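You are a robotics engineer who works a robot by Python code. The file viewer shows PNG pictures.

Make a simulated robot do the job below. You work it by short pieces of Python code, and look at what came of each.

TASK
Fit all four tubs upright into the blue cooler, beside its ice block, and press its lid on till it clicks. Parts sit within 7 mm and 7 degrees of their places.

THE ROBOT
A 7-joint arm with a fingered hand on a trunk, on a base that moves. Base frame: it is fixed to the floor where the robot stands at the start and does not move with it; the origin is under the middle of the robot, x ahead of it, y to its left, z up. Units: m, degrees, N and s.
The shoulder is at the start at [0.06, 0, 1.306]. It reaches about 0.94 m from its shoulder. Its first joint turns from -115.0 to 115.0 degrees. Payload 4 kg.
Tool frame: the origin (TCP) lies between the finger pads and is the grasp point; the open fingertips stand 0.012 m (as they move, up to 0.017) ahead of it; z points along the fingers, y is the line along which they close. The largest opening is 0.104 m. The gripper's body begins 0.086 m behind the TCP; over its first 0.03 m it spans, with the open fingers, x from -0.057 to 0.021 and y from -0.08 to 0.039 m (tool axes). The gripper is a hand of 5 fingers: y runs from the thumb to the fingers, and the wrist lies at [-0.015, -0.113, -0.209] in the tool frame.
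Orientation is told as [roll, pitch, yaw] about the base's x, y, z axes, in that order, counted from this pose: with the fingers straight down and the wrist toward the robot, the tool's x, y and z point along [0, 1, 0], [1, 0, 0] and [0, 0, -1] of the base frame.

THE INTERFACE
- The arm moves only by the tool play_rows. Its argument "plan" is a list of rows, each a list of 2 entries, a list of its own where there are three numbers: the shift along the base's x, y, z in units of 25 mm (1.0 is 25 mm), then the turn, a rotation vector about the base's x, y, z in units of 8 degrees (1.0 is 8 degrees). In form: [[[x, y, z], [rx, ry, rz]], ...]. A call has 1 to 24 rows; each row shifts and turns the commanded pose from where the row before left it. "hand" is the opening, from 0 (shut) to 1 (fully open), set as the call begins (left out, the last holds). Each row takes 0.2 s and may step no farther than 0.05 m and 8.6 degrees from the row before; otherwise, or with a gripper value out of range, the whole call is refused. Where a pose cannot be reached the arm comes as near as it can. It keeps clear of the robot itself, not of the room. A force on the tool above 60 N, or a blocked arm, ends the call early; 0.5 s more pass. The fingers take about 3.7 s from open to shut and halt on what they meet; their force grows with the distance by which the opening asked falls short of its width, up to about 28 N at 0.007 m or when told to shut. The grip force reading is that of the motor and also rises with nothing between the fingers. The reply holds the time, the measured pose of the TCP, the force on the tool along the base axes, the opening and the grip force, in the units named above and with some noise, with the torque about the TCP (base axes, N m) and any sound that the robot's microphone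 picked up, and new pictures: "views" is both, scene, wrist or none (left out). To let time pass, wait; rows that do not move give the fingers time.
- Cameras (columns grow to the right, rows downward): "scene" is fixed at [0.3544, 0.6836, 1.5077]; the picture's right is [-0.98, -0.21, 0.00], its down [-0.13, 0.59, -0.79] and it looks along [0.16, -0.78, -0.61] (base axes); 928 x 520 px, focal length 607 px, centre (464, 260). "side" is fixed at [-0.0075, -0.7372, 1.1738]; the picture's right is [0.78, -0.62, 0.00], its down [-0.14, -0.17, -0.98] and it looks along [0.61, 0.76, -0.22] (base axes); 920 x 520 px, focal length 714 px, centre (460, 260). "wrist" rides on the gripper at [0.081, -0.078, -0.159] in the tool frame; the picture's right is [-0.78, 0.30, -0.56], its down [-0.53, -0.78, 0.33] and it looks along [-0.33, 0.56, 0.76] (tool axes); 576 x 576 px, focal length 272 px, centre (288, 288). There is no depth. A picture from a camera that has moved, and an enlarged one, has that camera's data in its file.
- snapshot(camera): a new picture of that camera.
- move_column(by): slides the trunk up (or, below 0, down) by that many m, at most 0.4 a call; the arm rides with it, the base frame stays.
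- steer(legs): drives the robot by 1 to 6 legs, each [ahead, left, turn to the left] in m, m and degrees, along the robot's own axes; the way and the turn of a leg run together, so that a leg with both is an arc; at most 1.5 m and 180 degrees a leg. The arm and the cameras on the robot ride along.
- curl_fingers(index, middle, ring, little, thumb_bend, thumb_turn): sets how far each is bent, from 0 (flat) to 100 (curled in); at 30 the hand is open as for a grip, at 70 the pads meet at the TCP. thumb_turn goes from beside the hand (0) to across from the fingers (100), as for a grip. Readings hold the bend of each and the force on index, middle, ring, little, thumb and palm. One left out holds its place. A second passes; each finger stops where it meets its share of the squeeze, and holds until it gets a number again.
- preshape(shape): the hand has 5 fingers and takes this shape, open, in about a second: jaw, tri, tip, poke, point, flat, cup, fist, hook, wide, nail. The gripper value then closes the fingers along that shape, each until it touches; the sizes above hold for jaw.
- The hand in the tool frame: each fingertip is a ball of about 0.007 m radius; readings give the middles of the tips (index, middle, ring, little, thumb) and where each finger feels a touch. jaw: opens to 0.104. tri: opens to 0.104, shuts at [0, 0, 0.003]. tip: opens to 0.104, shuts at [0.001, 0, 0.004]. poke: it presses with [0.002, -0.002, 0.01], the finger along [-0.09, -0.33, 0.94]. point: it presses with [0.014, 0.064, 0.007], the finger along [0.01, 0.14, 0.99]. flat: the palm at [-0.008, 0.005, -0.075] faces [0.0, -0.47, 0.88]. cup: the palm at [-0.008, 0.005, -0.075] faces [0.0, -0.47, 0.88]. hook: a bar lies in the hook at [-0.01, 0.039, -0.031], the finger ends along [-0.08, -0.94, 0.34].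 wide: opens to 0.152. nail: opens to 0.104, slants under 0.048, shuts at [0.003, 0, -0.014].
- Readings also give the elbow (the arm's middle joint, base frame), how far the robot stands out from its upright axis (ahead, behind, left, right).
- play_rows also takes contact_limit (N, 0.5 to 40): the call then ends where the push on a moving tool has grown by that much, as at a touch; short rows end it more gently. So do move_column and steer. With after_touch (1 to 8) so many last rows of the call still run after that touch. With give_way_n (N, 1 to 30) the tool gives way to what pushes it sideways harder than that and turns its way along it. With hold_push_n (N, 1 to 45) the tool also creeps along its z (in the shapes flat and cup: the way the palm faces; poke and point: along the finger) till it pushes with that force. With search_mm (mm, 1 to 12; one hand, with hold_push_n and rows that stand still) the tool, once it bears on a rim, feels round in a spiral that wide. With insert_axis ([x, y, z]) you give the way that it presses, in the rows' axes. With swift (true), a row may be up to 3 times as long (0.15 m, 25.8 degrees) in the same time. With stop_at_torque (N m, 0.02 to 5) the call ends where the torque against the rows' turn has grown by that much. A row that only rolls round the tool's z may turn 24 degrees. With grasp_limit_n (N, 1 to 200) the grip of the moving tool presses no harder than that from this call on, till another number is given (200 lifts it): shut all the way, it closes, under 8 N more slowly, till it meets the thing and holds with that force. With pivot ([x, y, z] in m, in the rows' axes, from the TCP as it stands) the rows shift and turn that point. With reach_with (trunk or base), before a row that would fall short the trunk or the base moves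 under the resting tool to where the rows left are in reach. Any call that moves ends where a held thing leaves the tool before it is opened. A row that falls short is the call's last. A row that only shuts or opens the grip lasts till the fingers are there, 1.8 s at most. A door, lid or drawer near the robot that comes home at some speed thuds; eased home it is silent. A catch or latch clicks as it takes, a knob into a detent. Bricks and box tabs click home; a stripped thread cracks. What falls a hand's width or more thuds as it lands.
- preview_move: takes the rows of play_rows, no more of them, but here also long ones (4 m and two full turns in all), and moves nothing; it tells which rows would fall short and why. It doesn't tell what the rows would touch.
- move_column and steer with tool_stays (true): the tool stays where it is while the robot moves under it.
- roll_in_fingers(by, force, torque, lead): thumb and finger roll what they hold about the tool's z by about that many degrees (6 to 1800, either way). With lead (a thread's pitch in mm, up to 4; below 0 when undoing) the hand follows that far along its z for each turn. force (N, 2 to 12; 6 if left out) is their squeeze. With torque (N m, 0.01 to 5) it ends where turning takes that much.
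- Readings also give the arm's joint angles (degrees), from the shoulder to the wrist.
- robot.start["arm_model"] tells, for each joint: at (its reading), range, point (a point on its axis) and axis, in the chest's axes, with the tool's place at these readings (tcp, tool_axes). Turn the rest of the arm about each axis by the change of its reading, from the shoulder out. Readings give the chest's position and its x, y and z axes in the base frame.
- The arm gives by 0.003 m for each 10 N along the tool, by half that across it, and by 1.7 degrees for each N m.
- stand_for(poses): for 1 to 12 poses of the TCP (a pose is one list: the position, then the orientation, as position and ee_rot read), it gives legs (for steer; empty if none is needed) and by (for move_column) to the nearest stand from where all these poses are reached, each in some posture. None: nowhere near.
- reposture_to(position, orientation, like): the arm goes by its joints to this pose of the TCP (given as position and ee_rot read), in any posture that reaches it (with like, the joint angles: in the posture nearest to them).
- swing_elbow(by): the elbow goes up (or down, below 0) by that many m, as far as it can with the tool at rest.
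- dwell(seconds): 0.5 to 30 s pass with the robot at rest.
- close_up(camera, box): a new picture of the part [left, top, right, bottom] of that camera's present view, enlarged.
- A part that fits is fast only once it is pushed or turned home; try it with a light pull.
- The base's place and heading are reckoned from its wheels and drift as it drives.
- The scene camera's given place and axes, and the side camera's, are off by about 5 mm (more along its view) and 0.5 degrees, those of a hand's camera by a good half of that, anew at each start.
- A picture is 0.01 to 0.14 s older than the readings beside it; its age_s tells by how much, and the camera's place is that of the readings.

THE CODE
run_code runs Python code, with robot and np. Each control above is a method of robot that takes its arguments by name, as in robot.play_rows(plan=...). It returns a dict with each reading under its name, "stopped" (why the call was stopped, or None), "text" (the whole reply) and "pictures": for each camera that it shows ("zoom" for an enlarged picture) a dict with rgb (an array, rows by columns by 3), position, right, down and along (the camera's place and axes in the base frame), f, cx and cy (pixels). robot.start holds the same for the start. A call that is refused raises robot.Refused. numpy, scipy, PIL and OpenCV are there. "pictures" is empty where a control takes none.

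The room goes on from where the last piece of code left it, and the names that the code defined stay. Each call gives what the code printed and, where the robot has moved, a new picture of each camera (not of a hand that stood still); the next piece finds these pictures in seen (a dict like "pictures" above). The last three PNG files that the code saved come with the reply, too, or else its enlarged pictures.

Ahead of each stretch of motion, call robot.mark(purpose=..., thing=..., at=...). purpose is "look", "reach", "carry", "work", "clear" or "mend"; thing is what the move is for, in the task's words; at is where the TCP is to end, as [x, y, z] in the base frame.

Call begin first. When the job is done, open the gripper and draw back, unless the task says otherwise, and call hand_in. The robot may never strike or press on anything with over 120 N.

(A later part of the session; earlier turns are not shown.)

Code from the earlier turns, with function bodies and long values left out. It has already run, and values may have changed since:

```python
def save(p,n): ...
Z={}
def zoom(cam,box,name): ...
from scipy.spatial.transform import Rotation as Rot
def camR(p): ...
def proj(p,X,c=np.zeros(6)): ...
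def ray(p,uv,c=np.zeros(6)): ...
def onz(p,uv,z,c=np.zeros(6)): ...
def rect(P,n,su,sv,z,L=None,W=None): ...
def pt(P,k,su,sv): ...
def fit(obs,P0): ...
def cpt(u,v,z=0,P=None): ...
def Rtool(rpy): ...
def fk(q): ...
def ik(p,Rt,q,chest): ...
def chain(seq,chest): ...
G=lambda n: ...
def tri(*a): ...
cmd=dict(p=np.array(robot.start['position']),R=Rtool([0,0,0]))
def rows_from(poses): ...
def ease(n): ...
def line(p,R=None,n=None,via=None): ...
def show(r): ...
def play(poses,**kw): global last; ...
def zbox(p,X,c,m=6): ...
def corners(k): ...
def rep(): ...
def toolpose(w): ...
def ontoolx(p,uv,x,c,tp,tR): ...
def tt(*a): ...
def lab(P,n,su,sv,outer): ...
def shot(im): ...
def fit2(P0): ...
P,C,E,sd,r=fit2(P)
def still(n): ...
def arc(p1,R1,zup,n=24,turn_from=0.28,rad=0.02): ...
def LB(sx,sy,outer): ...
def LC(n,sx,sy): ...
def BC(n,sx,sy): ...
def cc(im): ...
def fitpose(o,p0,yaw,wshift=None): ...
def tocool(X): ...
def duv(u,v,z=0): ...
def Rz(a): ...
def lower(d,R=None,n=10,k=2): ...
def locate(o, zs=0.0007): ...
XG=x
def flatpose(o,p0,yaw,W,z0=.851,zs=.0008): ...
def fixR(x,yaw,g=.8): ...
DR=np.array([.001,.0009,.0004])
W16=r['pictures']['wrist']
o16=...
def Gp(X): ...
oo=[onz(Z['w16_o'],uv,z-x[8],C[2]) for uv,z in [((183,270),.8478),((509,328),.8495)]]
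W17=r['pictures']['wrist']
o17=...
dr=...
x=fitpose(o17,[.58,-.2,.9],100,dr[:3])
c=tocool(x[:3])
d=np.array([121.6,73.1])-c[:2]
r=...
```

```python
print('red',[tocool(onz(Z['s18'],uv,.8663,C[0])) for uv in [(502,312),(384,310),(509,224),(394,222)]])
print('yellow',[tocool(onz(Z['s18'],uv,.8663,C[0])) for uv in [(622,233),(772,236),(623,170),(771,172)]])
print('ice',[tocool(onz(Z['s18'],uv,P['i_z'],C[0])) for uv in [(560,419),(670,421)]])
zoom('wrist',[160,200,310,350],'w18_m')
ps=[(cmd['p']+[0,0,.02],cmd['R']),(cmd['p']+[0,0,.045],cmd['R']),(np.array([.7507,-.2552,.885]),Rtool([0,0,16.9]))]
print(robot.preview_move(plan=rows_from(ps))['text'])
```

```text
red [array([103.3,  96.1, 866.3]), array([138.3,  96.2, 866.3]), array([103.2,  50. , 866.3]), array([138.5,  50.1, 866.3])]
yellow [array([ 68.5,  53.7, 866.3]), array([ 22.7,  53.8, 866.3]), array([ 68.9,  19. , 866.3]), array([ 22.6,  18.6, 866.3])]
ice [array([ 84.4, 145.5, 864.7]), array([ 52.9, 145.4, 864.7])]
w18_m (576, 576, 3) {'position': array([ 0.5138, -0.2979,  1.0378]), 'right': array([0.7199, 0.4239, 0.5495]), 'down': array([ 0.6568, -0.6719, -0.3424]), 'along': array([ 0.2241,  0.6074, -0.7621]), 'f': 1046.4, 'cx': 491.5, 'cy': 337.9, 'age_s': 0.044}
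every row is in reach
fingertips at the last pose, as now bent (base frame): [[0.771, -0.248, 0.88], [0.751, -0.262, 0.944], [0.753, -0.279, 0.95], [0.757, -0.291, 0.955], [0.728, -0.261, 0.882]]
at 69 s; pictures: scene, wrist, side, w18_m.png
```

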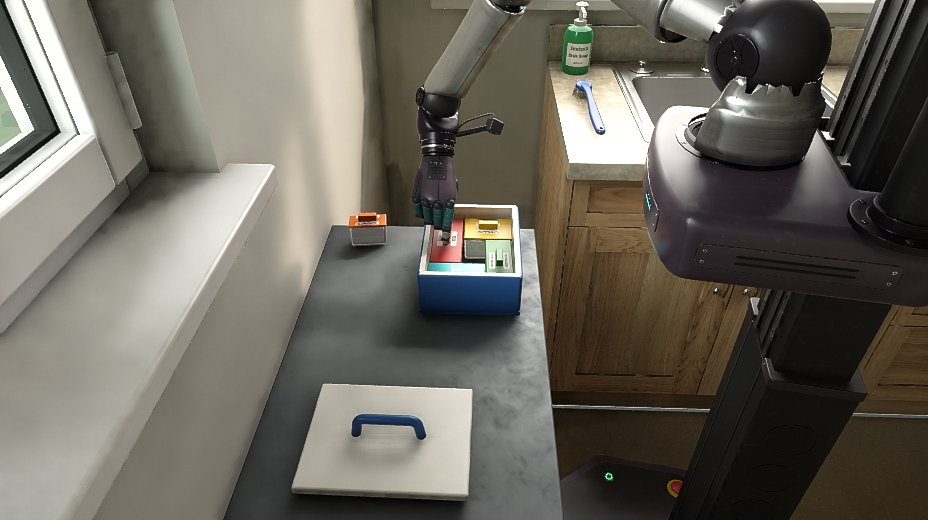

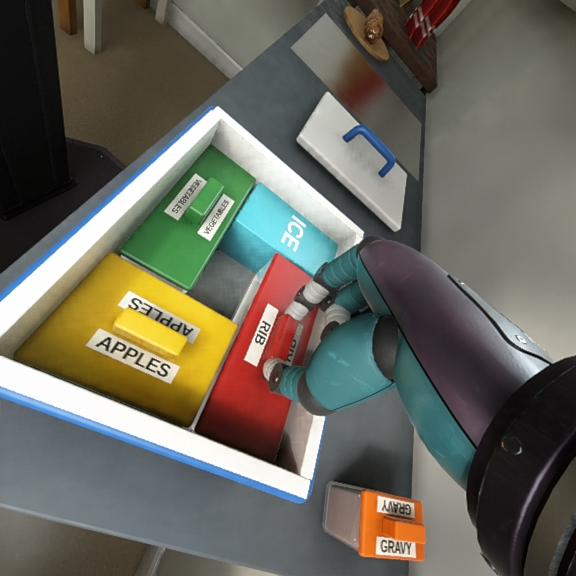

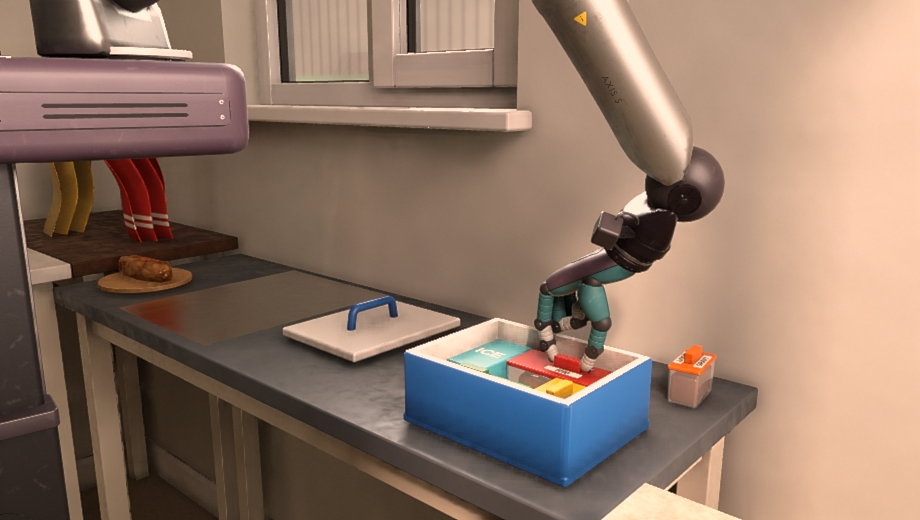

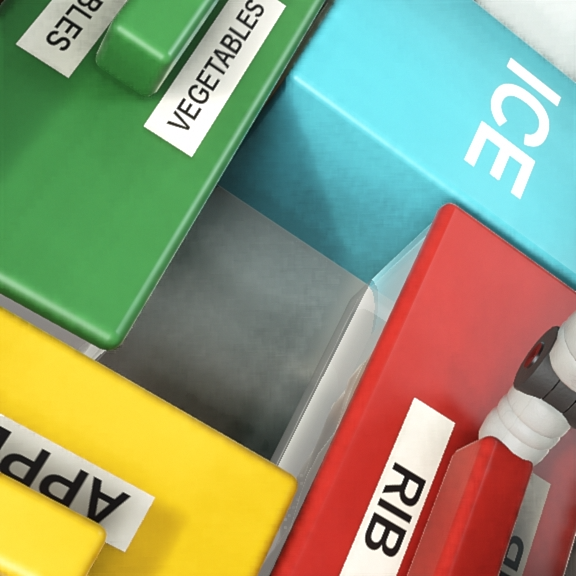

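```python
r=play(line(cmd['p']+duv(1.5,0,0),n=2))
robot.mark(purpose='clear',thing='red rib tub',at=[.579,-.206,.92])
r=play(still(3)+line(cmd['p']+[0,0,.042],n=4),hand=0.48)
robot.mark(purpose='reach',thing='orange gravy tub',at=[float(P['o_x']),float(P['o_y']),.863])
ps=line(np.array([P['o_x'],P['o_y'],.885])-DR+duv(.8,-.5),Rtool([0,0,16.9]),n=15,via=np.array([.73,-.25,.945]))
r=play(ps,views='wrist'); W19=r['pictures']['wrist']; print(toolpose(W19)[0])
zoom('wrist',[190,270,350,430],'w19_a')
zoom('scene',[325,180,415,255],'s19')
zoom('side',[640,310,760,412],'d19')
```

```text
cmd [ 0.58   -0.206   0.8782]
stopped None
time_s 69.6
position [0.5798, -0.2056, 0.878]
ee_rot [0.6, -0.3, 100.0]
force [-0.9, 1.1, -2.1]
ft_torque [-0.01, -0.03, -0.01]
opening 0.03
grip_force 17.8
finger forces [16.7, 0.0, 0.0, 0.0, 16.7, 0.0]
fingertips [[0.0005, 0.0218, 0.004], [-0.0081, -0.0021, -0.0591], [-0.0253, -0.005, -0.065], [-0.0368, -0.0052, -0.0703], [0.0001, -0.0227, 0.0032]]
joint angles [41.7, 78.6, 10.0, 67.8, 15.8, 63.5, -147.8]
chest position [0.1193, -0.0002, 1.3057]
touch [[-0.0005, 0.0174, 0.0039], None, None, None, [0.0001, -0.0179, 0.0028]]
joints allow a turn about the tool's z of [130.0, -80.0]
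cmd [ 0.58   -0.206   0.9202]
stopped None
time_s 72.4
position [0.5797, -0.2054, 0.9182]
ee_rot [0.6, -0.3, 100.0]
force [0.3, -0.1, -0.3]
ft_torque [0.0, 0.0, -0.02]
opening 0.0505
grip_force 0.1
finger forces [0.0, 0.0, 0.0, 0.0, 0.0, 0.0]
fingertips [[-0.0004, 0.0319, 0.0034], [-0.0081, -0.0033, -0.0486], [-0.0249, -0.0077, -0.0551], [-0.036, -0.008, -0.0622], [-0.0004, -0.0332, 0.0029]]
joint angles [42.2, 72.9, 10.6, 71.8, 15.7, 64.9, -146.7]
chest position [0.1191, -0.0001, 1.3058]
joints allow a turn about the tool's z of [160.0, -90.0]
cmd [ 0.7505 -0.2564  0.8846]
stopped None
time_s 75.9
position [0.7505, -0.2555, 0.8847]
ee_rot [0.3, 0.5, 16.8]
force [0.0, 0.3, 0.2]
ft_torque [-0.03, 0.0, 0.0]
opening 0.0505
grip_force 0.0
finger forces [0.0, 0.0, 0.0, 0.0, 0.1, 0.0]
fingertips [[-0.0004, 0.0319, 0.0034], [-0.0081, -0.0033, -0.0486], [-0.0249, -0.0077, -0.0551], [-0.036, -0.008, -0.0622], [-0.0004, -0.0332, 0.0029]]
joint angles [40.1, 79.9, 13.2, 63.2, 48.0, 23.3, -99.2]
chest position [0.1193, -0.0001, 1.306]
joints allow a turn about the tool's z of [150.0, -50.0]
[ 0.75061229 -0.25417956  0.88489863]
w19_a (576, 576, 3) {'position': array([ 0.6541, -0.1996,  1.045 ]), 'right': array([ 0.5129, -0.6599,  0.5491]), 'down': array([-0.5932, -0.7348, -0.3289]), 'along': array([ 0.6205, -0.157 , -0.7684]), 'f': 981.0, 'cx': 352.8, 'cy': 64.8, 'age_s': 0.038}
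s19 (520, 928, 3) {'position': array([0.3544, 0.6836, 1.5077]), 'right': array([-0.9784, -0.2067,  0.    ]), 'down': array([-0.1256,  0.5945, -0.7943]), 'along': array([ 0.1642, -0.7771, -0.6076]), 'f': 4208.8, 'cx': 1115.7, 'cy': 554.7, 'age_s': 0.091}
d19 (520, 920, 3) {'position': array([-0.0075, -0.7372,  1.1738]), 'right': array([ 0.783, -0.622,  0.   ]), 'down': array([-0.1359, -0.1711, -0.9758]), 'along': array([ 0.6069,  0.7641, -0.2185]), 'f': 3641.8, 'cx': -763.5, 'cy': -254.9, 'age_s': 0.117}
at 76 s; pictures: scene, wrist, side, w19_a.png, s19.png, d19.png
```

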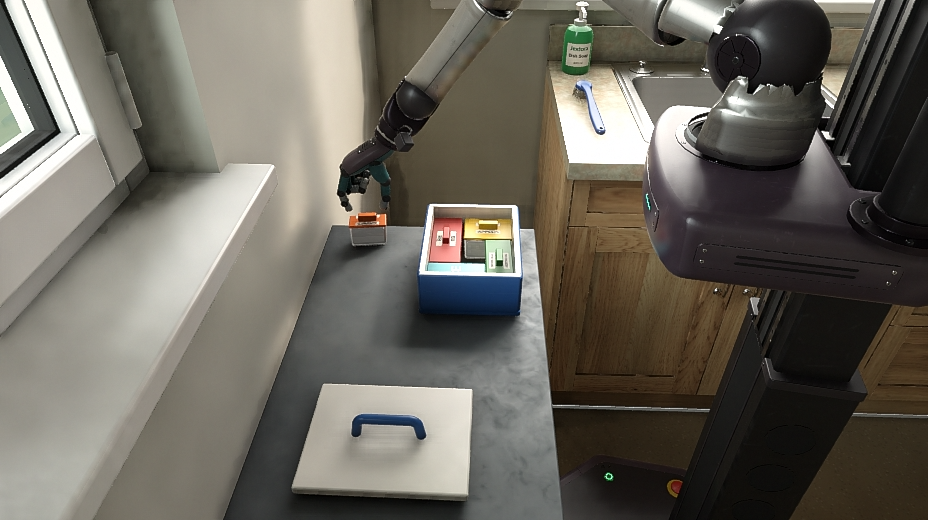

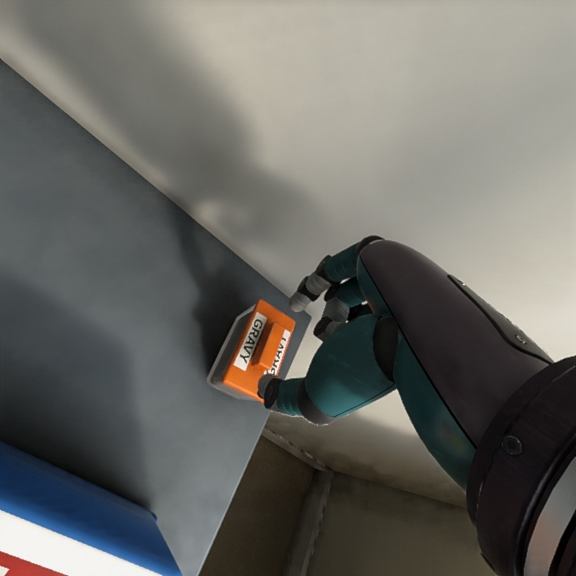

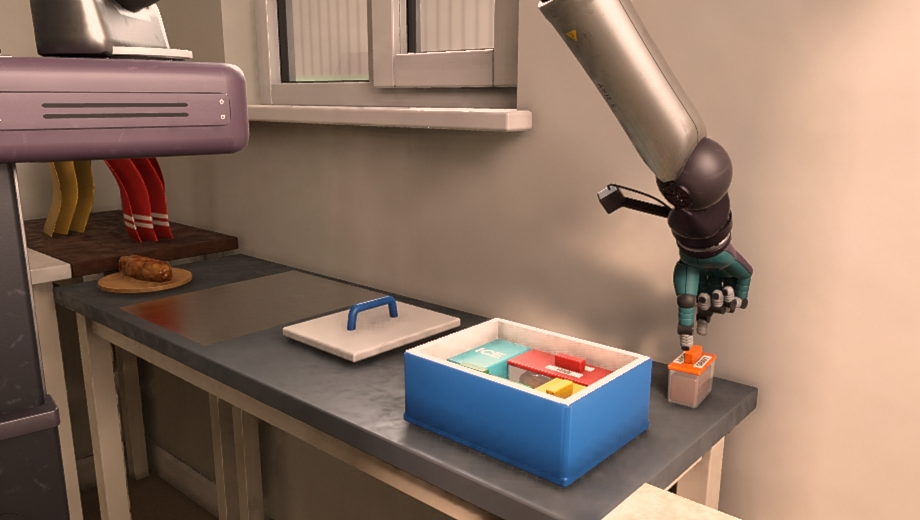

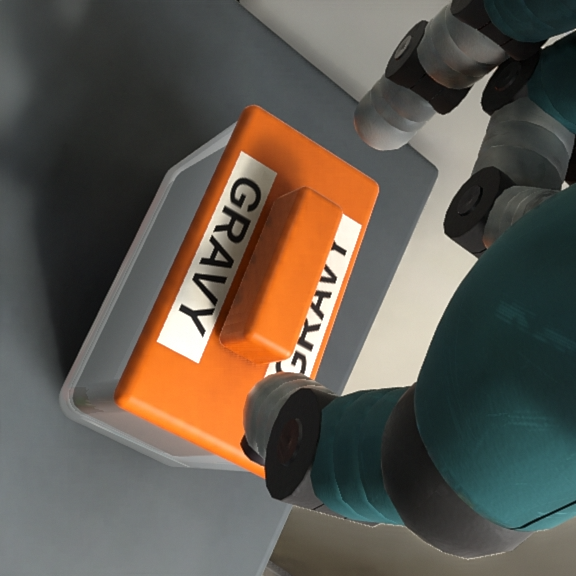

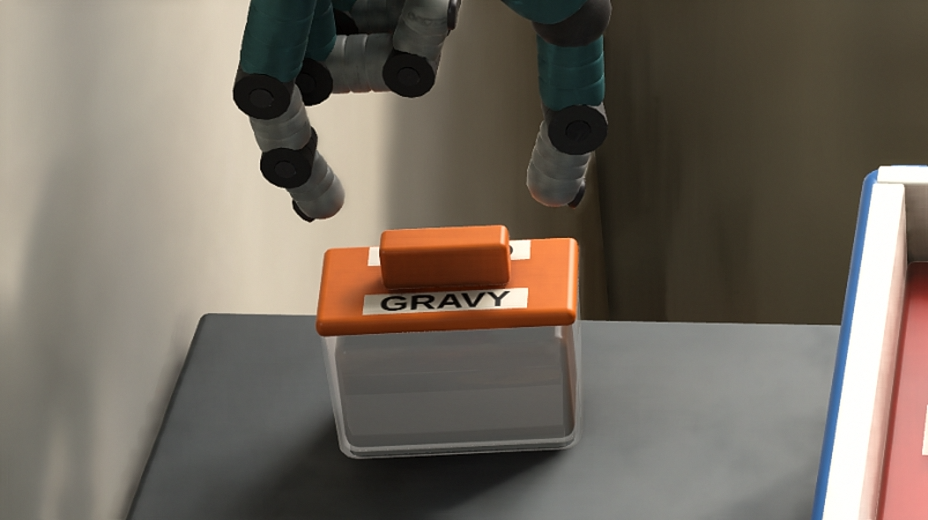

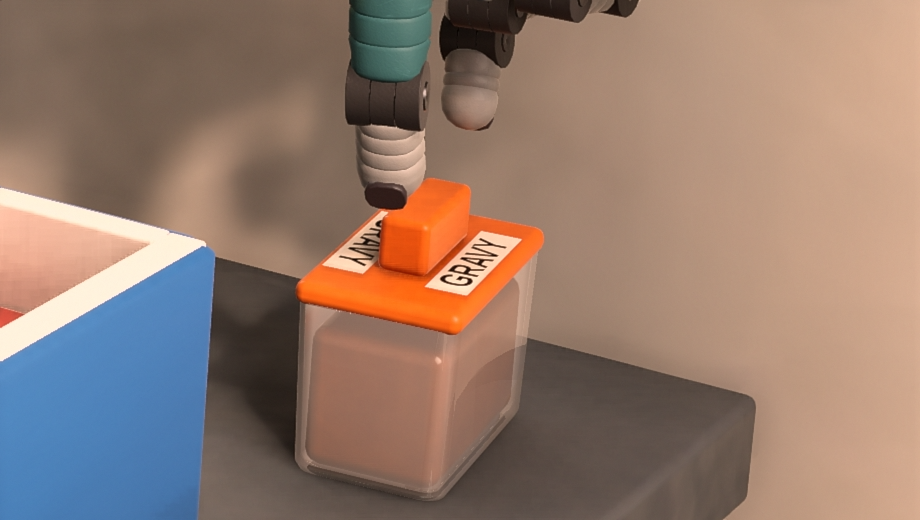

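```python
o19=[('w19_a',LB(1,1,1),242,151,.2),('w19_a',LB(1,1,0),277,173,.2),('w19_a',LB(-1,1,0),199,363,.2),('w19_a',LB(-1,1,1),156,341,.2),('w19_a',LB(1,-1,1),361,225,.2),('w19_a',LC('o',1,1),249,101,.7),('w19_a',LC('o',-1,1),112,402,.7),('w19_a',LC('o',1,-1),381,185,.7)]
x,rel=flatpose(o19,[.75,-.25,.85],17,W19,z0=.8507)
mid=(tri((Z['d19'],(391,176),C[1]),(Z['s19'],(555,179),C[0]))+tri((Z['d19'],(469,102),C[1]),(Z['s19'],(320,194),C[0])))/2
d1=rel+duv(.7,-.5,12.3); d2=np.array([P['o_x'],P['o_y'],.8507+.009])-mid+duv(.2,-.4); print(d1,d2)
if np.abs(d1-d2).max()<.002:
    r=play(lower((d1+d2)/2,n=5),contact_limit=4)
    if not r['stopped']:
        r=play(still(2),hand=0,views='wrist'); W20=r['pictures']['wrist']; print(toolpose(W20)[0])
        zoom('wrist',[190,270,350,430],'w20_a')
        zoom('side',[640,310,760,412],'d20')
        zoom('scene',[420,200,520,287],'s20c')
```

```text
pose [ 750.4 -254.5  851.1] 16.77 rel [ -0.2  -0.3 -33.8] rms 0.82
[ 0.00061146 -0.00066871 -0.02149796] [ 0.00032318 -0.00033436 -0.02146212]
cmd [ 0.751  -0.2569  0.8631]
stopped None
time_s 77.4
position [0.7492, -0.2552, 0.8631]
ee_rot [0.4, 0.5, 16.8]
force [-0.1, -0.1, 0.5]
ft_torque [-0.01, 0.01, -0.02]
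opening 0.0507
grip_force 0.0
finger forces [0.4, 0.1, 0.0, 0.0, 0.0, 0.0]
fingertips [[-0.0004, 0.0319, 0.0034], [-0.0081, -0.0033, -0.0486], [-0.0249, -0.0077, -0.0551], [-0.036, -0.008, -0.0622], [-0.0004, -0.0332, 0.0029]]
joint angles [40.2, 83.3, 13.7, 60.4, 47.7, 23.0, -100.0]
chest position [0.1193, -0.0002, 1.306]
joints allow a turn about the tool's z of [140.0, -50.0]
cmd [ 0.751  -0.2569  0.8631]
stopped None
time_s 79.5
position [0.749, -0.2552, 0.863]
ee_rot [0.4, 0.5, 16.8]
force [-0.6, 0.7, 0.1]
ft_torque [0.0, 0.04, -0.01]
opening 0.0289
grip_force 18.7
finger forces [17.4, 0.0, 0.0, 0.0, 16.9, 0.0]
fingertips [[-0.0009, 0.0206, 0.0042], [-0.0083, -0.0031, -0.0552], [-0.0258, -0.0065, -0.0623], [-0.0359, -0.0076, -0.0682], [-0.0003, -0.0248, 0.0035]]
joint angles [40.2, 83.3, 13.7, 60.4, 47.7, 23.0, -100.1]
chest position [0.1192, -0.0001, 1.306]
mean force [0.18, 0.02, 0.6]
touch [[-0.0002, 0.0172, 0.0035], None, None, None, [0.0005, -0.0191, 0.0027]]
joints allow a turn about the tool's z of [140.0, -50.0]
[ 0.75093677 -0.25615676  0.86182901]
w20_a (576, 576, 3) {'position': array([ 0.6542, -0.2013,  1.0217]), 'right': array([ 0.5134, -0.6577,  0.5513]), 'down': array([-0.5918, -0.7365, -0.3275]), 'along': array([ 0.6214, -0.1581, -0.7674]), 'f': 981.0, 'cx': 352.8, 'cy': 64.8, 'age_s': 0.046}
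d20 (520, 920, 3) {'position': array([-0.0075, -0.7372,  1.1738]), 'right': array([ 0.783, -0.622,  0.   ]), 'down': array([-0.1359, -0.1711, -0.9758]), 'along': array([ 0.6069,  0.7641, -0.2185]), 'f': 3641.8, 'cx': -763.5, 'cy': -254.9, 'age_s': 0.093}
s20c (520, 928, 3) {'position': array([0.3544, 0.6836, 1.5077]), 'right': array([-0.9784, -0.2067,  0.    ]), 'down': array([-0.1256,  0.5945, -0.7943]), 'along': array([ 0.1642, -0.7771, -0.6076]), 'f': 3628.3, 'cx': 428.1, 'cy': 358.6, 'age_s': 0.066}
at 79 s; pictures: scene, wrist, side, w20_a.png, d20.png, s20c.png
```

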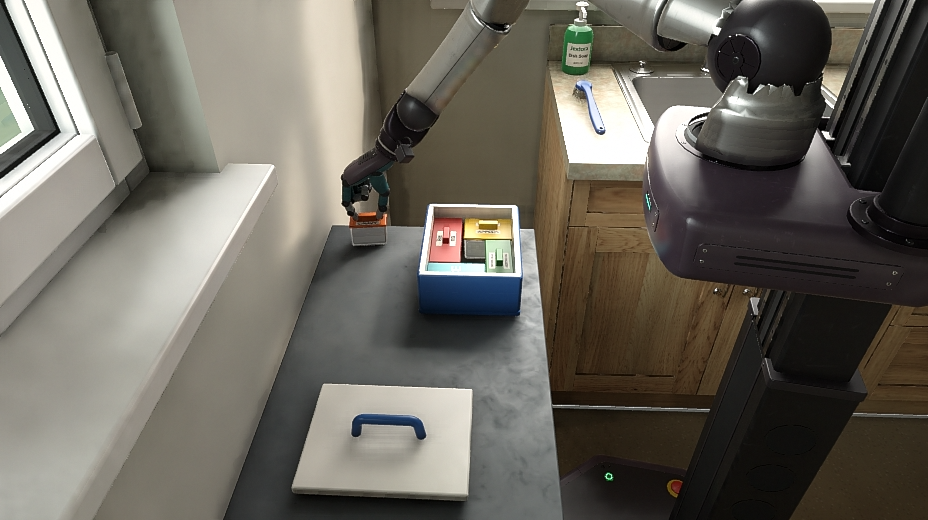

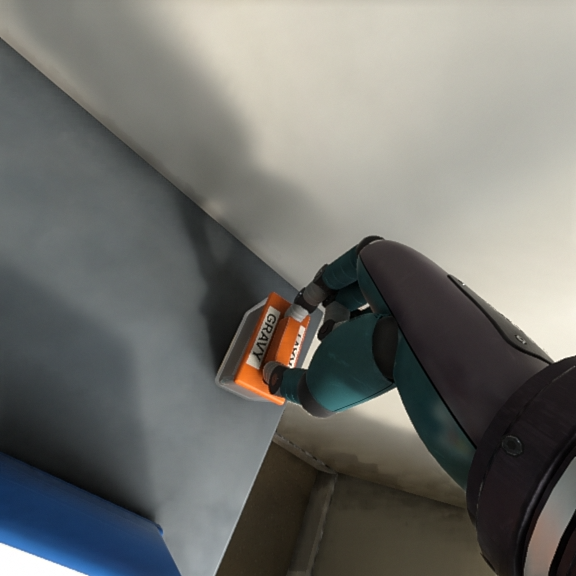

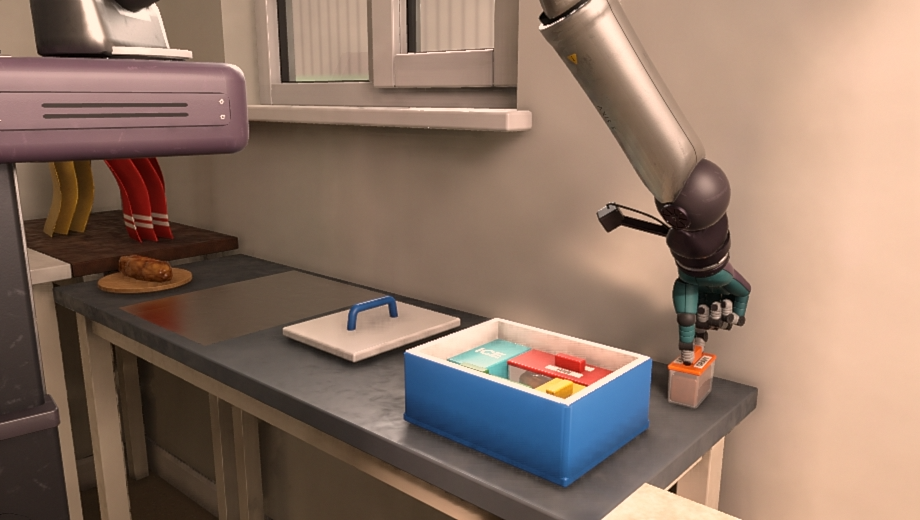

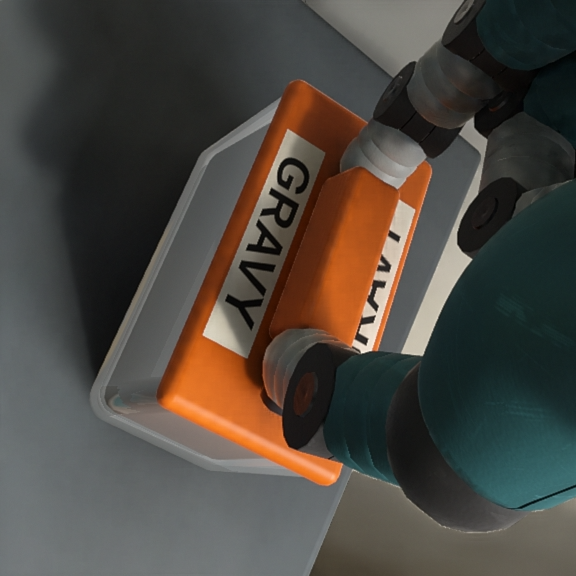

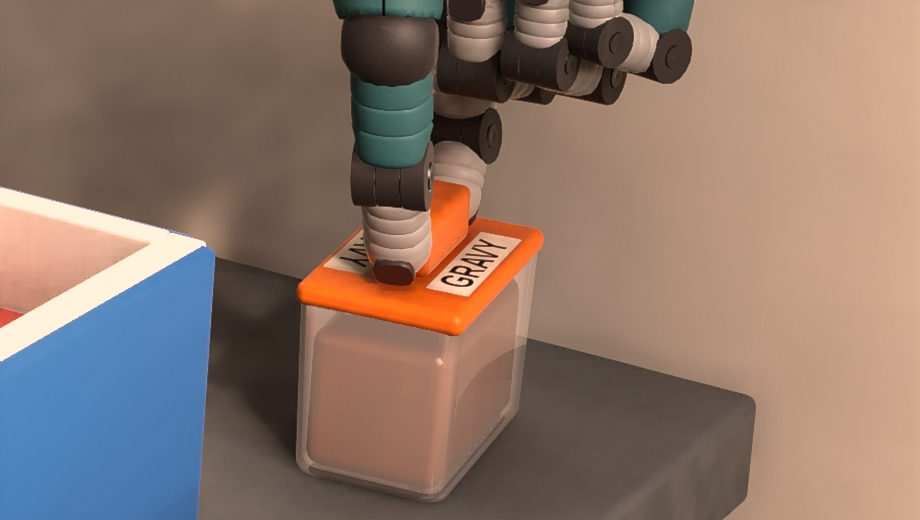

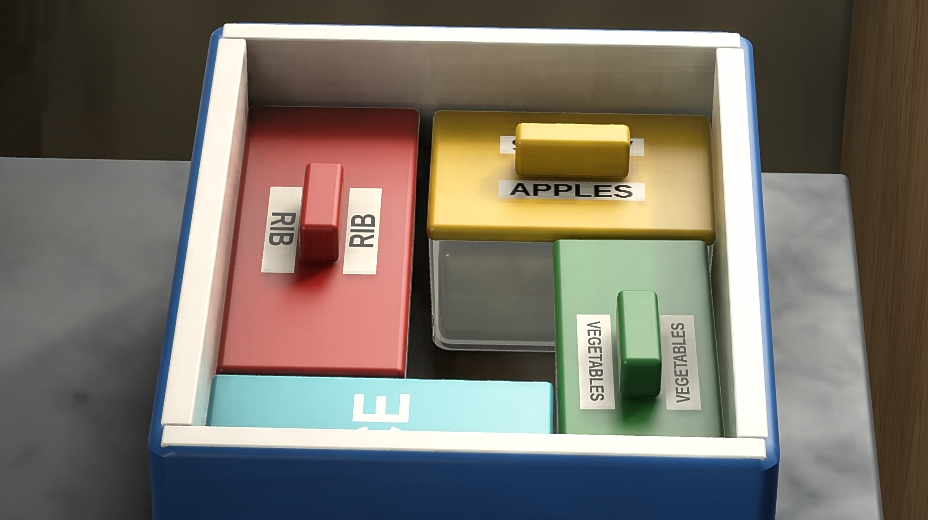

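```python
print('red',[tocool(onz(Z['s20c'],uv,.8663,C[0])) for uv in [(376,274),(261,272),(382,188),(270,186)]])
tO=cpt(.0728,.108,.878)
robot.mark(purpose='carry',thing='orange gravy tub',at=list(map(float,tO)))
ps=arc(np.r_[tO[:2],.958]+duv(.2,1),Rtool([0,0,100.1]),.978)
print(robot.preview_move(plan=rows_from(ps))['text'])
r=play(ps,views='wrist'); W21=r['pictures']['wrist']; print(toolpose(W21)[0],tO)
zoom('wrist',[130,240,380,490],'w21_a')
zoom('scene',[425,190,525,280],'s21')
zoom('side',[450,290,620,405],'d21')
```

```text
red [array([105. ,  95.6, 866.3]), array([140. ,  95.8, 866.3]), array([105.3,  49.5, 866.3]), array([140.5,  49.6, 866.3])]
every row is in reach
fingertips at the last pose, as now bent (base frame): [[0.52, -0.157, 0.953], [0.532, -0.178, 1.013], [0.549, -0.179, 1.02], [0.56, -0.177, 1.026], [0.528, -0.2, 0.955]]
cmd [ 0.5239 -0.1779  0.958 ]
stopped None
time_s 84.8
position [0.5219, -0.1783, 0.9569]
ee_rot [-0.2, 0.2, 100.1]
force [-0.5, 0.0, -0.9]
ft_torque [0.0, -0.02, -0.01]
opening 0.0286
grip_force 17.9
finger forces [17.4, 0.1, 0.0, 0.1, 17.2, 0.0]
fingertips [[0.0003, 0.0213, 0.0045], [-0.0085, -0.002, -0.0589], [-0.0248, -0.0048, -0.0667], [-0.0367, -0.006, -0.0702], [-0.0014, -0.0239, 0.003]]
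joint angles [47.8, 62.4, 14.6, 90.2, 13.1, 56.9, -147.7]
chest position [0.1188, -0.0002, 1.3065]
touch [[0.0001, 0.0175, 0.0037], None, None, None, [-0.001, -0.0185, 0.0026]]
joints allow a turn about the tool's z of [150.0, -100.0]
[ 0.5236816  -0.17670946  0.95721519] [ 0.52391568 -0.1789642   0.878     ]
w21_a (576, 576, 3) {'position': array([ 0.4574, -0.2674,  1.1163]), 'right': array([0.7125, 0.4282, 0.5559]), 'down': array([ 0.6621, -0.6725, -0.3307]), 'along': array([ 0.2323,  0.6038, -0.7626]), 'f': 627.8, 'cx': 364.0, 'cy': 110.6, 'age_s': 0.021}
s21 (520, 928, 3) {'position': array([0.3544, 0.6836, 1.5077]), 'right': array([-0.9784, -0.2067,  0.    ]), 'down': array([-0.1256,  0.5945, -0.7943]), 'along': array([ 0.1642, -0.7771, -0.6076]), 'f': 3507.4, 'cx': 400.4, 'cy': 404.4, 'age_s': 0.107}
d21 (520, 920, 3) {'position': array([-0.0075, -0.7372,  1.1738]), 'right': array([ 0.783, -0.622,  0.   ]), 'down': array([-0.1359, -0.1711, -0.9758]), 'along': array([ 0.6069,  0.7641, -0.2185]), 'f': 3230.1, 'cx': 120.9, 'cy': -135.7, 'age_s': 0.067}
at 85 s; pictures: scene, wrist, side, w21_a.png, s21.png, d21.png
```

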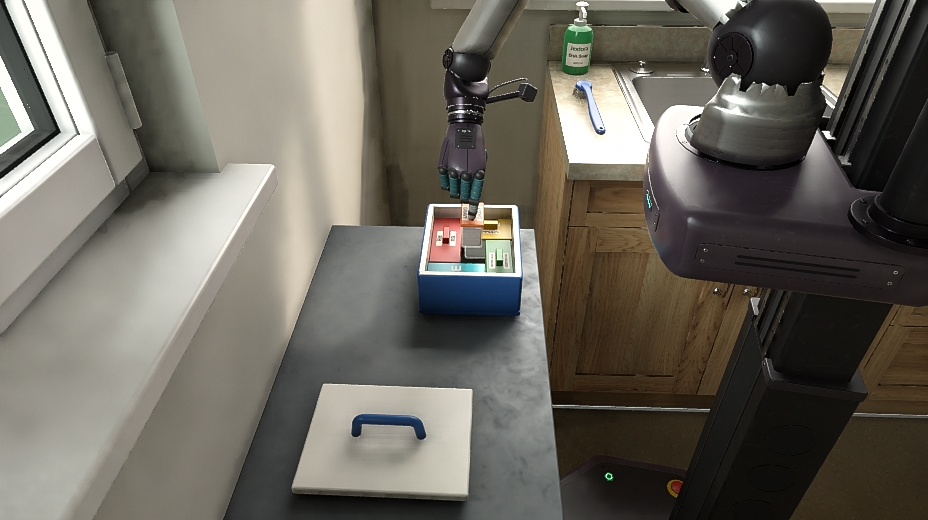

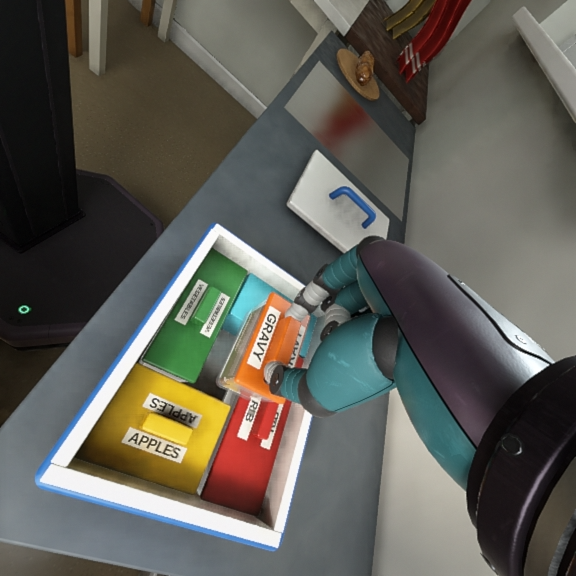

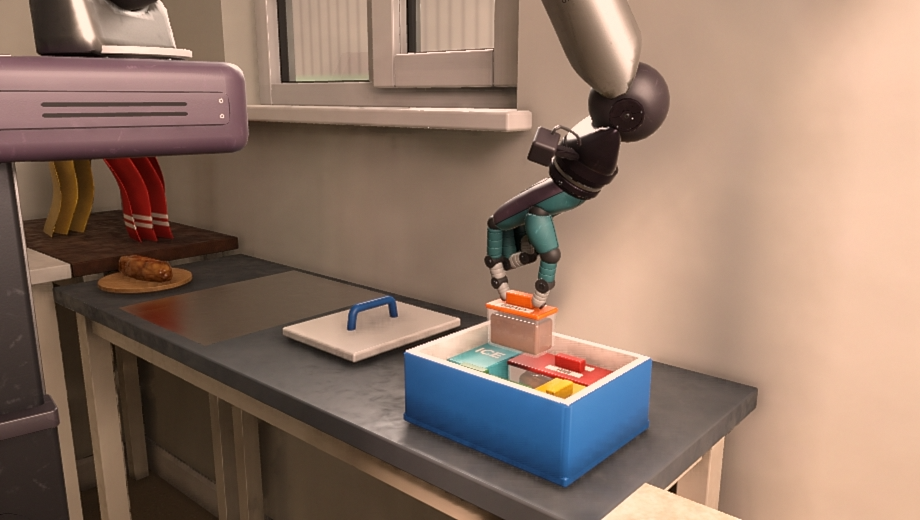

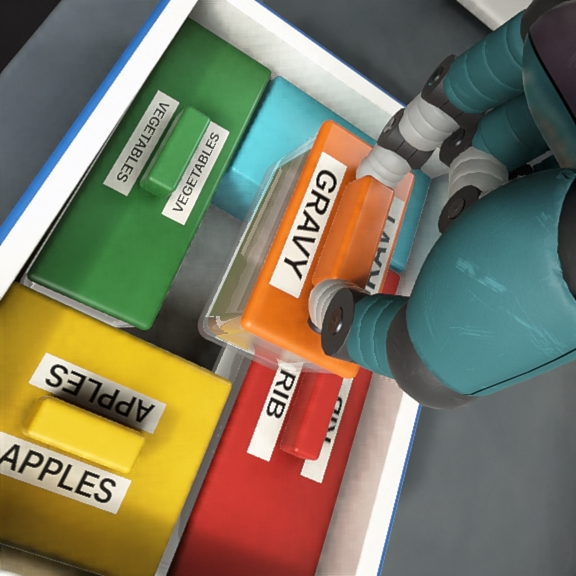

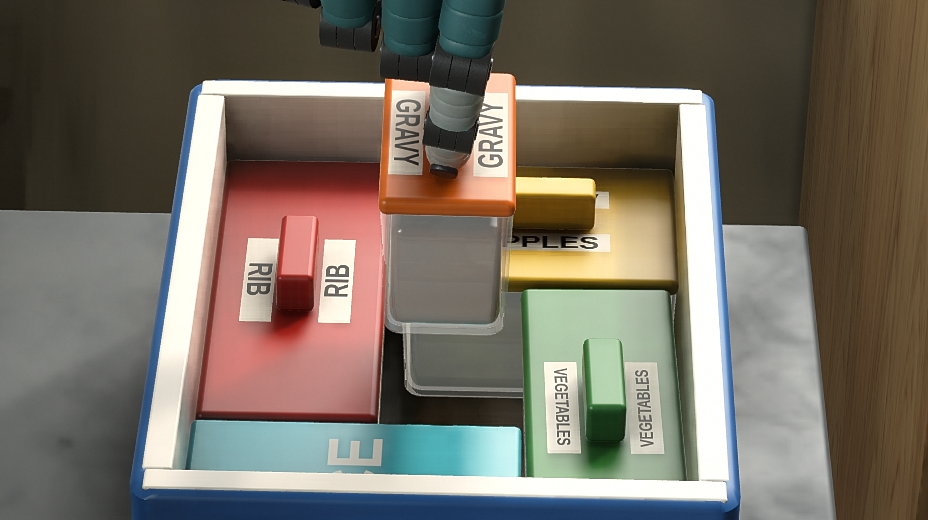

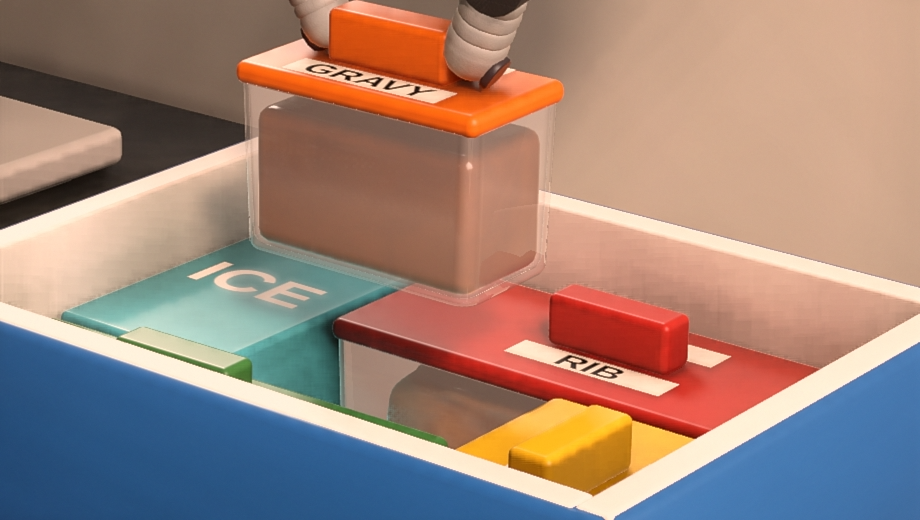

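```python
def Yp(X): return cpt(.0457,.0363,.8663)+Rz(10.1)@np.array(X)
o21=[('w21_a',LB(1,1,1),323,152,.2),('w21_a',LB(1,1,0),346,167,.2),('w21_a',LB(-1,1,0),298,298,.2),('w21_a',LB(-1,1,1),270,282,.2),('w21_a',LB(1,-1,1),404,203,.2),
('w21_a',LC('o',1,1),328,118,.7),('w21_a',LC('o',-1,1),239,324,.7),('w21_a',LC('o',-1,-1),356,379,.7),('w21_a',LC('o',1,-1),416,174,.7),
('s21',LB(1,1,1),507,178,.2),('s21',LB(1,1,0),473,177,.2),('s21',LB(-1,1,1),508,93,.2),('s21',LB(1,-1,0),423,175,.2),('s21',LB(1,-1,1),388,174,.2),('s21',LB(-1,-1,1),392,90,.2),
('s21',LC('o',1,1),514,206,.7),('s21',LC('o',-1,1),516,74,.7),('s21',LC('o',1,-1),379,202,.7),('s21',BC('o',1,1),499,336,1),('s21',BC('o',1,-1),389,333,1),
('d21',LB(1,1,1),281,68,.3),('d21',LB(1,1,0),307,58,.3),('d21',LB(-1,1,1),432,104,.3),('d21',LB(-1,1,0),458,93,.3),
('d21',LC('o',1,1),236,63,.7),('d21',LC('o',-1,1),472,121,.7),('d21',LC('o',-1,-1),565,81,.7),('d21',BC('o',-1,1),467,307,1),('d21',BC('o',1,1),250,246,1)]
dr=locate([('w21_a',Yp(LB(1,1,1)),166,405,.2),('w21_a',Yp(LB(1,1,0)),154,435,.2),('w21_a',Yp(LB(-1,1,1)),46,353,.2),('w21_a',Yp(LB(-1,1,0)),29,382,.2),('w21_a',Yp(LB(1,-1,1)),118,515,.2),('w21_a',Yp(LB(1,-1,0)),132,482,.2),('w21_a',Gp(LB(1,-1,1)),229,131,.2),('w21_a',Gp(LB(-1,-1,1)),184,225,.2),('w21_a',Gp(LB(-1,-1,0)),161,213,.2),('w21_a',Gp(LB(-1,1,0)),126,196,.2),('w21_a',Gp(LB(-1,1,1)),103,184,.2),('w21_a',Gp(LB(1,1,1)),159,90,.2)])
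x=fitpose(o21,[.52,-.18,.95],100,dr[:3]); c=tocool(x[:3]); print(c, tocool(x[:3]+Rot.from_euler('xyz',x[3:6],degrees=True).apply([0,0,-.05])))
```

```text
drift [ 0.4 -0.4 -0.2] -0.2 [ 1.3 -0.2 -0.5 -0.8  0.3  0.4 -0.5  2.  -1.3 -0.   0.3 -0.7  0.9  1.5
 -0.5  0.1  0.4  0.6  0.8 -0.6 -0.4 -1.1 -0.6  0.1 -0.3 -0.7]
pose [ 525.1 -178.4  945.7] [ -0.93   0.27 100.37] wshift [ 0.6 -0.9  0.3] rms 0.63
[ 74.1 108.3 945.7] [ 74.9 108.1 895.7]
at 85 s; pictures: none, as the robot has not moved
```

```python
d=np.array([72.9,108.])-c[:2]
r=play(lower(duv(*d,876-c[2]),fixR(x,100.2,.8),n=12),contact_limit=3,views='wrist'); W22=r['pictures']['wrist']; print(toolpose(W22)[0])
zoom('wrist',[160,250,360,450],'w22_a')
zoom('scene',[425,200,525,287],'s22')
zoom('side',[460,325,610,412],'d22')
```

```text
cmd [ 0.5228 -0.1784  0.8883]
stopped None
time_s 88.2
position [0.5238, -0.1777, 0.8888]
ee_rot [0.7, 0.2, 100.2]
force [-0.6, -0.9, -1.2]
ft_torque [0.0, -0.03, 0.02]
opening 0.0286
grip_force 18.1
finger forces [17.1, 0.1, 0.0, 0.0, 17.0, 0.1]
fingertips [[0.0003, 0.0213, 0.0045], [-0.0085, -0.002, -0.0589], [-0.0248, -0.0048, -0.0667], [-0.0367, -0.006, -0.0702], [0.0009, -0.0234, 0.0032]]
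joint angles [46.5, 72.4, 13.2, 84.4, 12.6, 53.5, -149.3]
chest position [0.1199, -0.0001, 1.3064]
touch [[0.0001, 0.017, 0.004], None, None, None, [0.0015, -0.0188, 0.0034]]
joints allow a turn about the tool's z of [120.0, -100.0]
[ 0.52390001 -0.17779623  0.88777105]
w22_a (576, 576, 3) {'position': array([ 0.459 , -0.268 ,  1.0477]), 'right': array([0.7169, 0.4303, 0.5486]), 'down': array([ 0.6598, -0.6732, -0.334 ]), 'along': array([ 0.2255,  0.6013, -0.7665]), 'f': 784.8, 'cx': 368.6, 'cy': 109.4, 'age_s': 0.039}
s22 (520, 928, 3) {'position': array([0.3544, 0.6836, 1.5077]), 'right': array([-0.9784, -0.2067,  0.    ]), 'down': array([-0.1256,  0.5945, -0.7943]), 'along': array([ 0.1642, -0.7771, -0.6076]), 'f': 3628.3, 'cx': 398.3, 'cy': 358.6, 'age_s': 0.092}
d22 (520, 920, 3) {'position': array([-0.0075, -0.7372,  1.1738]), 'right': array([ 0.783, -0.622,  0.   ]), 'down': array([-0.1359, -0.1711, -0.9758]), 'along': array([ 0.6069,  0.7641, -0.2185]), 'f': 4269.6, 'cx': 11.7, 'cy': -388.5, 'age_s': 0.119}
at 88 s; pictures: scene, wrist, side, w22_a.png, s22.png, d22.png
```

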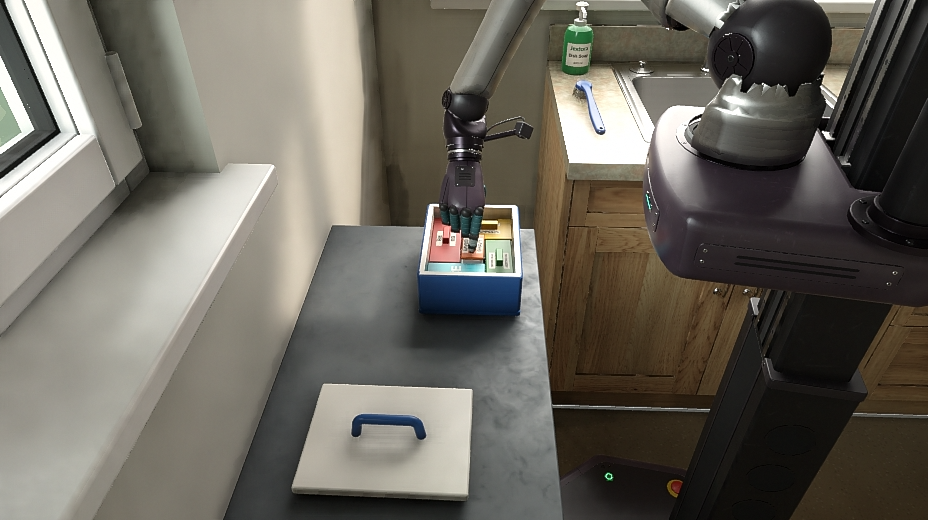

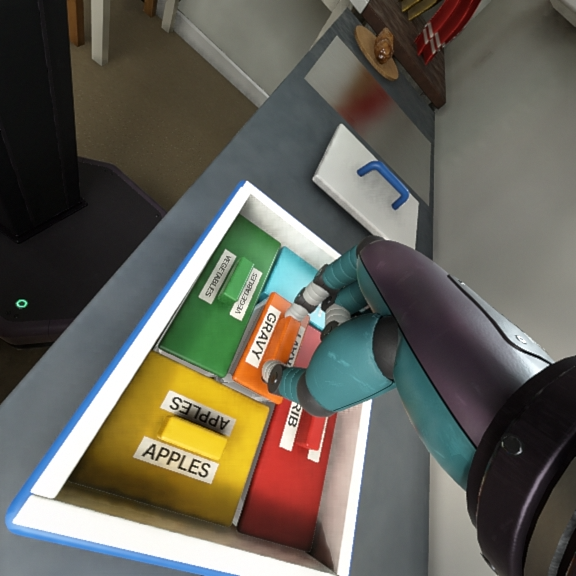

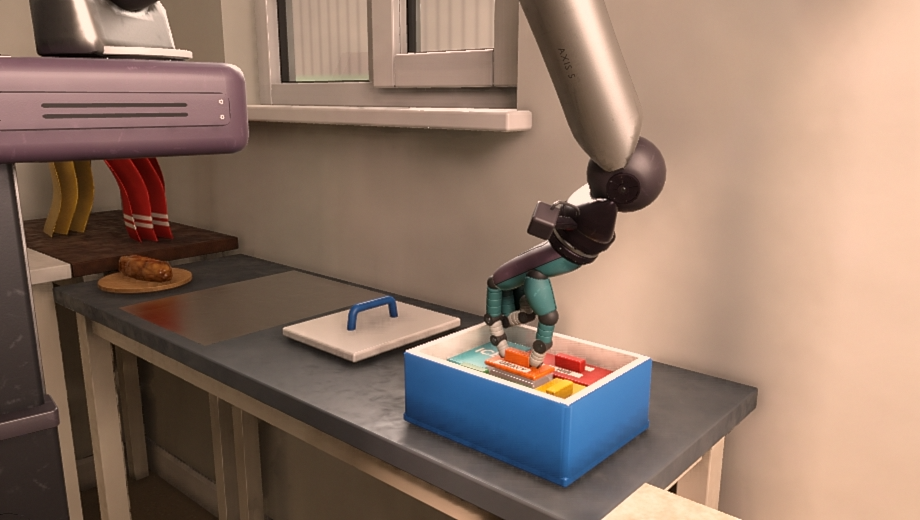

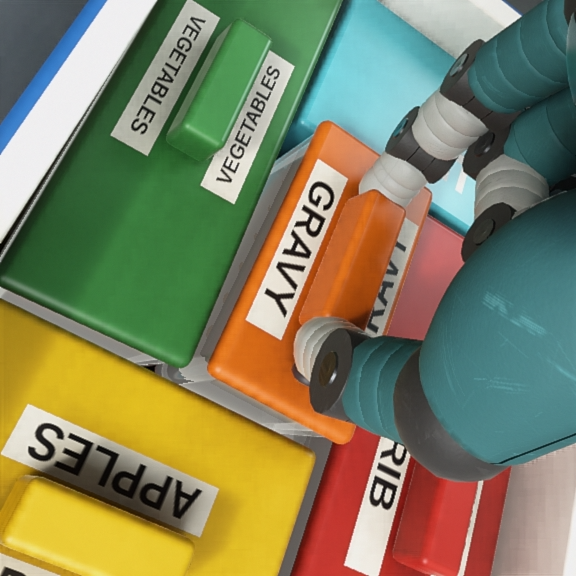

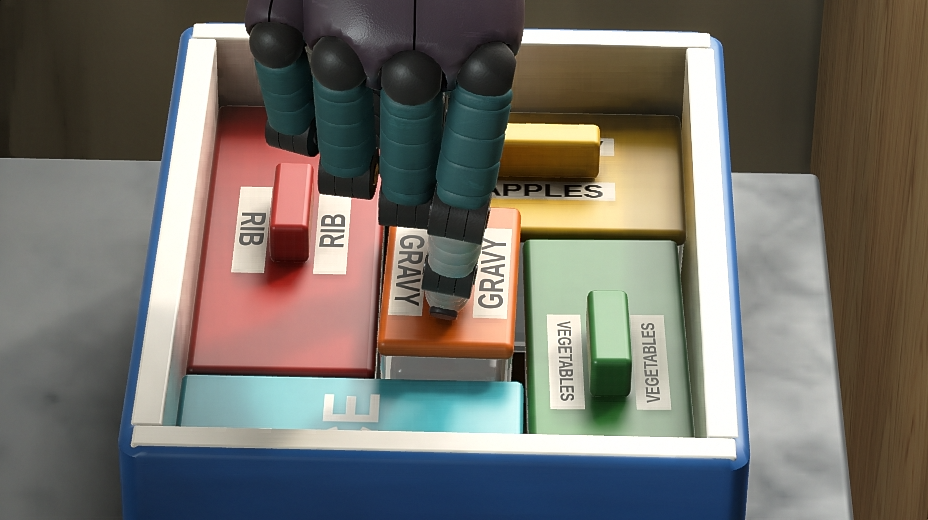

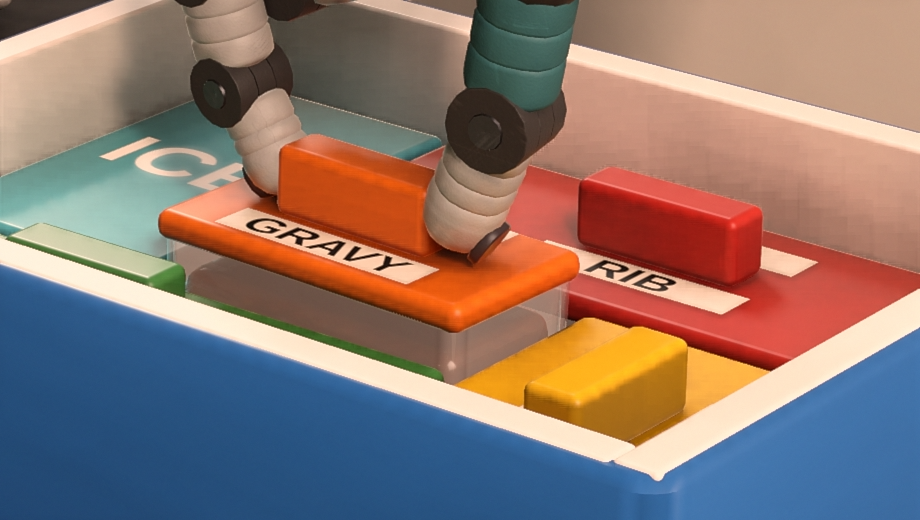

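```python
o22=[('w22_a',LB(1,1,1),318,158,.2),('w22_a',LB(1,1,0),347,178,.2),('w22_a',LB(-1,1,0),280,340,.2),('w22_a',LB(-1,1,1),246,319,.2),('w22_a',LB(1,-1,1),417,226,.2),
('w22_a',LC('o',1,1),325,117,.7),('w22_a',LC('o',-1,1),205,370,.7),('w22_a',LC('o',-1,-1),347,447,.7),('w22_a',LC('o',1,-1),433,191,.7),
('s22',LB(1,1,1),507,319,.2),('s22',LB(1,1,0),473,318,.2),('s22',LB(-1,1,1),512,230,.2),('s22',LB(1,-1,0),421,316,.2),('s22',LB(1,-1,1),388,315,.2),('s22',LB(-1,-1,1),395,227,.2),
('s22',LC('o',1,1),514,349,.7),('s22',LC('o',-1,1),521,209,.7),('s22',LC('o',1,-1),377,343,.7),
('d22',LB(1,1,1),214,222,.3),('d22',LB(1,1,0),246,208,.3),('d22',LB(-1,1,1),405,285,.3),('d22',LB(-1,1,0),439,269,.3),
('d22',LC('o',1,1),158,213,.7),('d22',LC('o',-1,1),455,310,.7),('d22',LC('o',-1,-1),580,255,.7)]
dr=locate([('w22_a',Yp(LB(1,1,1)),218,489,.2),('w22_a',Yp(LB(1,1,0)),201,536,.2),('w22_a',Yp(LB(-1,1,1)),28,404,.2),('w22_a',Yp(LB(-1,1,0)),1,452,.2),('w22_a',Gp(LB(1,-1,1)),294,66,.2),('w22_a',Gp(LB(-1,-1,1)),234,205,.2),('w22_a',Gp(LB(-1,-1,0)),200,185,.2),('w22_a',Gp(LB(-1,1,0)),146,155,.2),('w22_a',Gp(LB(-1,1,1)),110,134,.2)])
x=fitpose(o22,[.52,-.18,.88],100,dr[:3]); c=tocool(x[:3]); print(c)
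d=np.array([72.9,108.])-c[:2]
if abs(d).max()<2 and abs(x[5]-100.1)<2.5:
    r=play(lower(duv(*d,864.3-c[2]),fixR(x,100.0,.5),n=6),contact_limit=3.5,views='wrist'); W23=r['pictures']['wrist']; print(toolpose(W23)[0])
    zoom('wrist',[160,250,360,450],'w23_a')
    zoom('scene',[425,200,525,287],'s23')
    zoom('side',[460,325,610,412],'d23')
```

```text
drift [-0.1  0.8  1.3] -0.13 [ 1.5 -1.  -0.8  0.9  0.2 -0.6 -0.4  2.1  0.7  0.7 -0.7 -1.4 -0.4 -0.3
  1.  -0.1 -0.1  0.1  1.9 -0.4]
pose [ 524.  -178.3  877.2] [ 0.35 -0.33 98.74] wshift [0.2 0.5 1.5] rms 0.71
[ 73.  108.7 877.2]
cmd [ 0.5221 -0.1785  0.8772]
stopped stopped in row 6: the force on the tool changed by as much as was asked; the commanded pose now lies on the row's line, as far along as the tool got
time_s 90.3
position [0.5221, -0.1785, 0.8772]
ee_rot [0.7, 0.1, 101.2]
force [0.4, -0.8, 0.5]
ft_torque [-0.01, -0.03, -0.03]
opening 0.0284
grip_force 18.5
finger forces [17.4, 0.1, 0.0, 0.0, 17.5, 0.0]
fingertips [[0.0003, 0.0213, 0.0045], [-0.0085, -0.002, -0.0589], [-0.0248, -0.0048, -0.0667], [-0.0367, -0.006, -0.0702], [-0.0001, -0.0247, 0.0027]]
joint angles [46.2, 74.2, 13.1, 82.8, 11.8, 53.6, -149.9]
chest position [0.1199, -0.0, 1.3064]
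touch [[0.0, 0.017, 0.0039], None, None, None, [0.0002, -0.0196, 0.0038]]
joints allow a turn about the tool's z of [110.0, -100.0]
stopped in row 6 the force on the tool changed by as much as was asked; the commanded pose now lies on the row's line, as far along as the tool got
[ 0.52296525 -0.17883789  0.87880554]
w23_a (576, 576, 3) {'position': array([ 0.4602, -0.2706,  1.0387]), 'right': array([0.7087, 0.4443, 0.5481]), 'down': array([ 0.673 , -0.6589, -0.336 ]), 'along': array([ 0.2118,  0.607 , -0.7659]), 'f': 784.8, 'cx': 368.6, 'cy': 109.4, 'age_s': 0.029}
s23 (520, 928, 3) {'position': array([0.3544, 0.6836, 1.5077]), 'right': array([-0.9784, -0.2067,  0.    ]), 'down': array([-0.1256,  0.5945, -0.7943]), 'along': array([ 0.1642, -0.7771, -0.6076]), 'f': 3628.3, 'cx': 398.3, 'cy': 358.6, 'age_s': 0.082}
d23 (520, 920, 3) {'position': array([-0.0075, -0.7372,  1.1738]), 'right': array([ 0.783, -0.622,  0.   ]), 'down': array([-0.1359, -0.1711, -0.9758]), 'along': array([ 0.6069,  0.7641, -0.2185]), 'f': 4269.6, 'cx': 11.7, 'cy': -388.5, 'age_s': 0.109}
at 90 s; pictures: scene, wrist, side, w23_a.png, s23.png, d23.png
```

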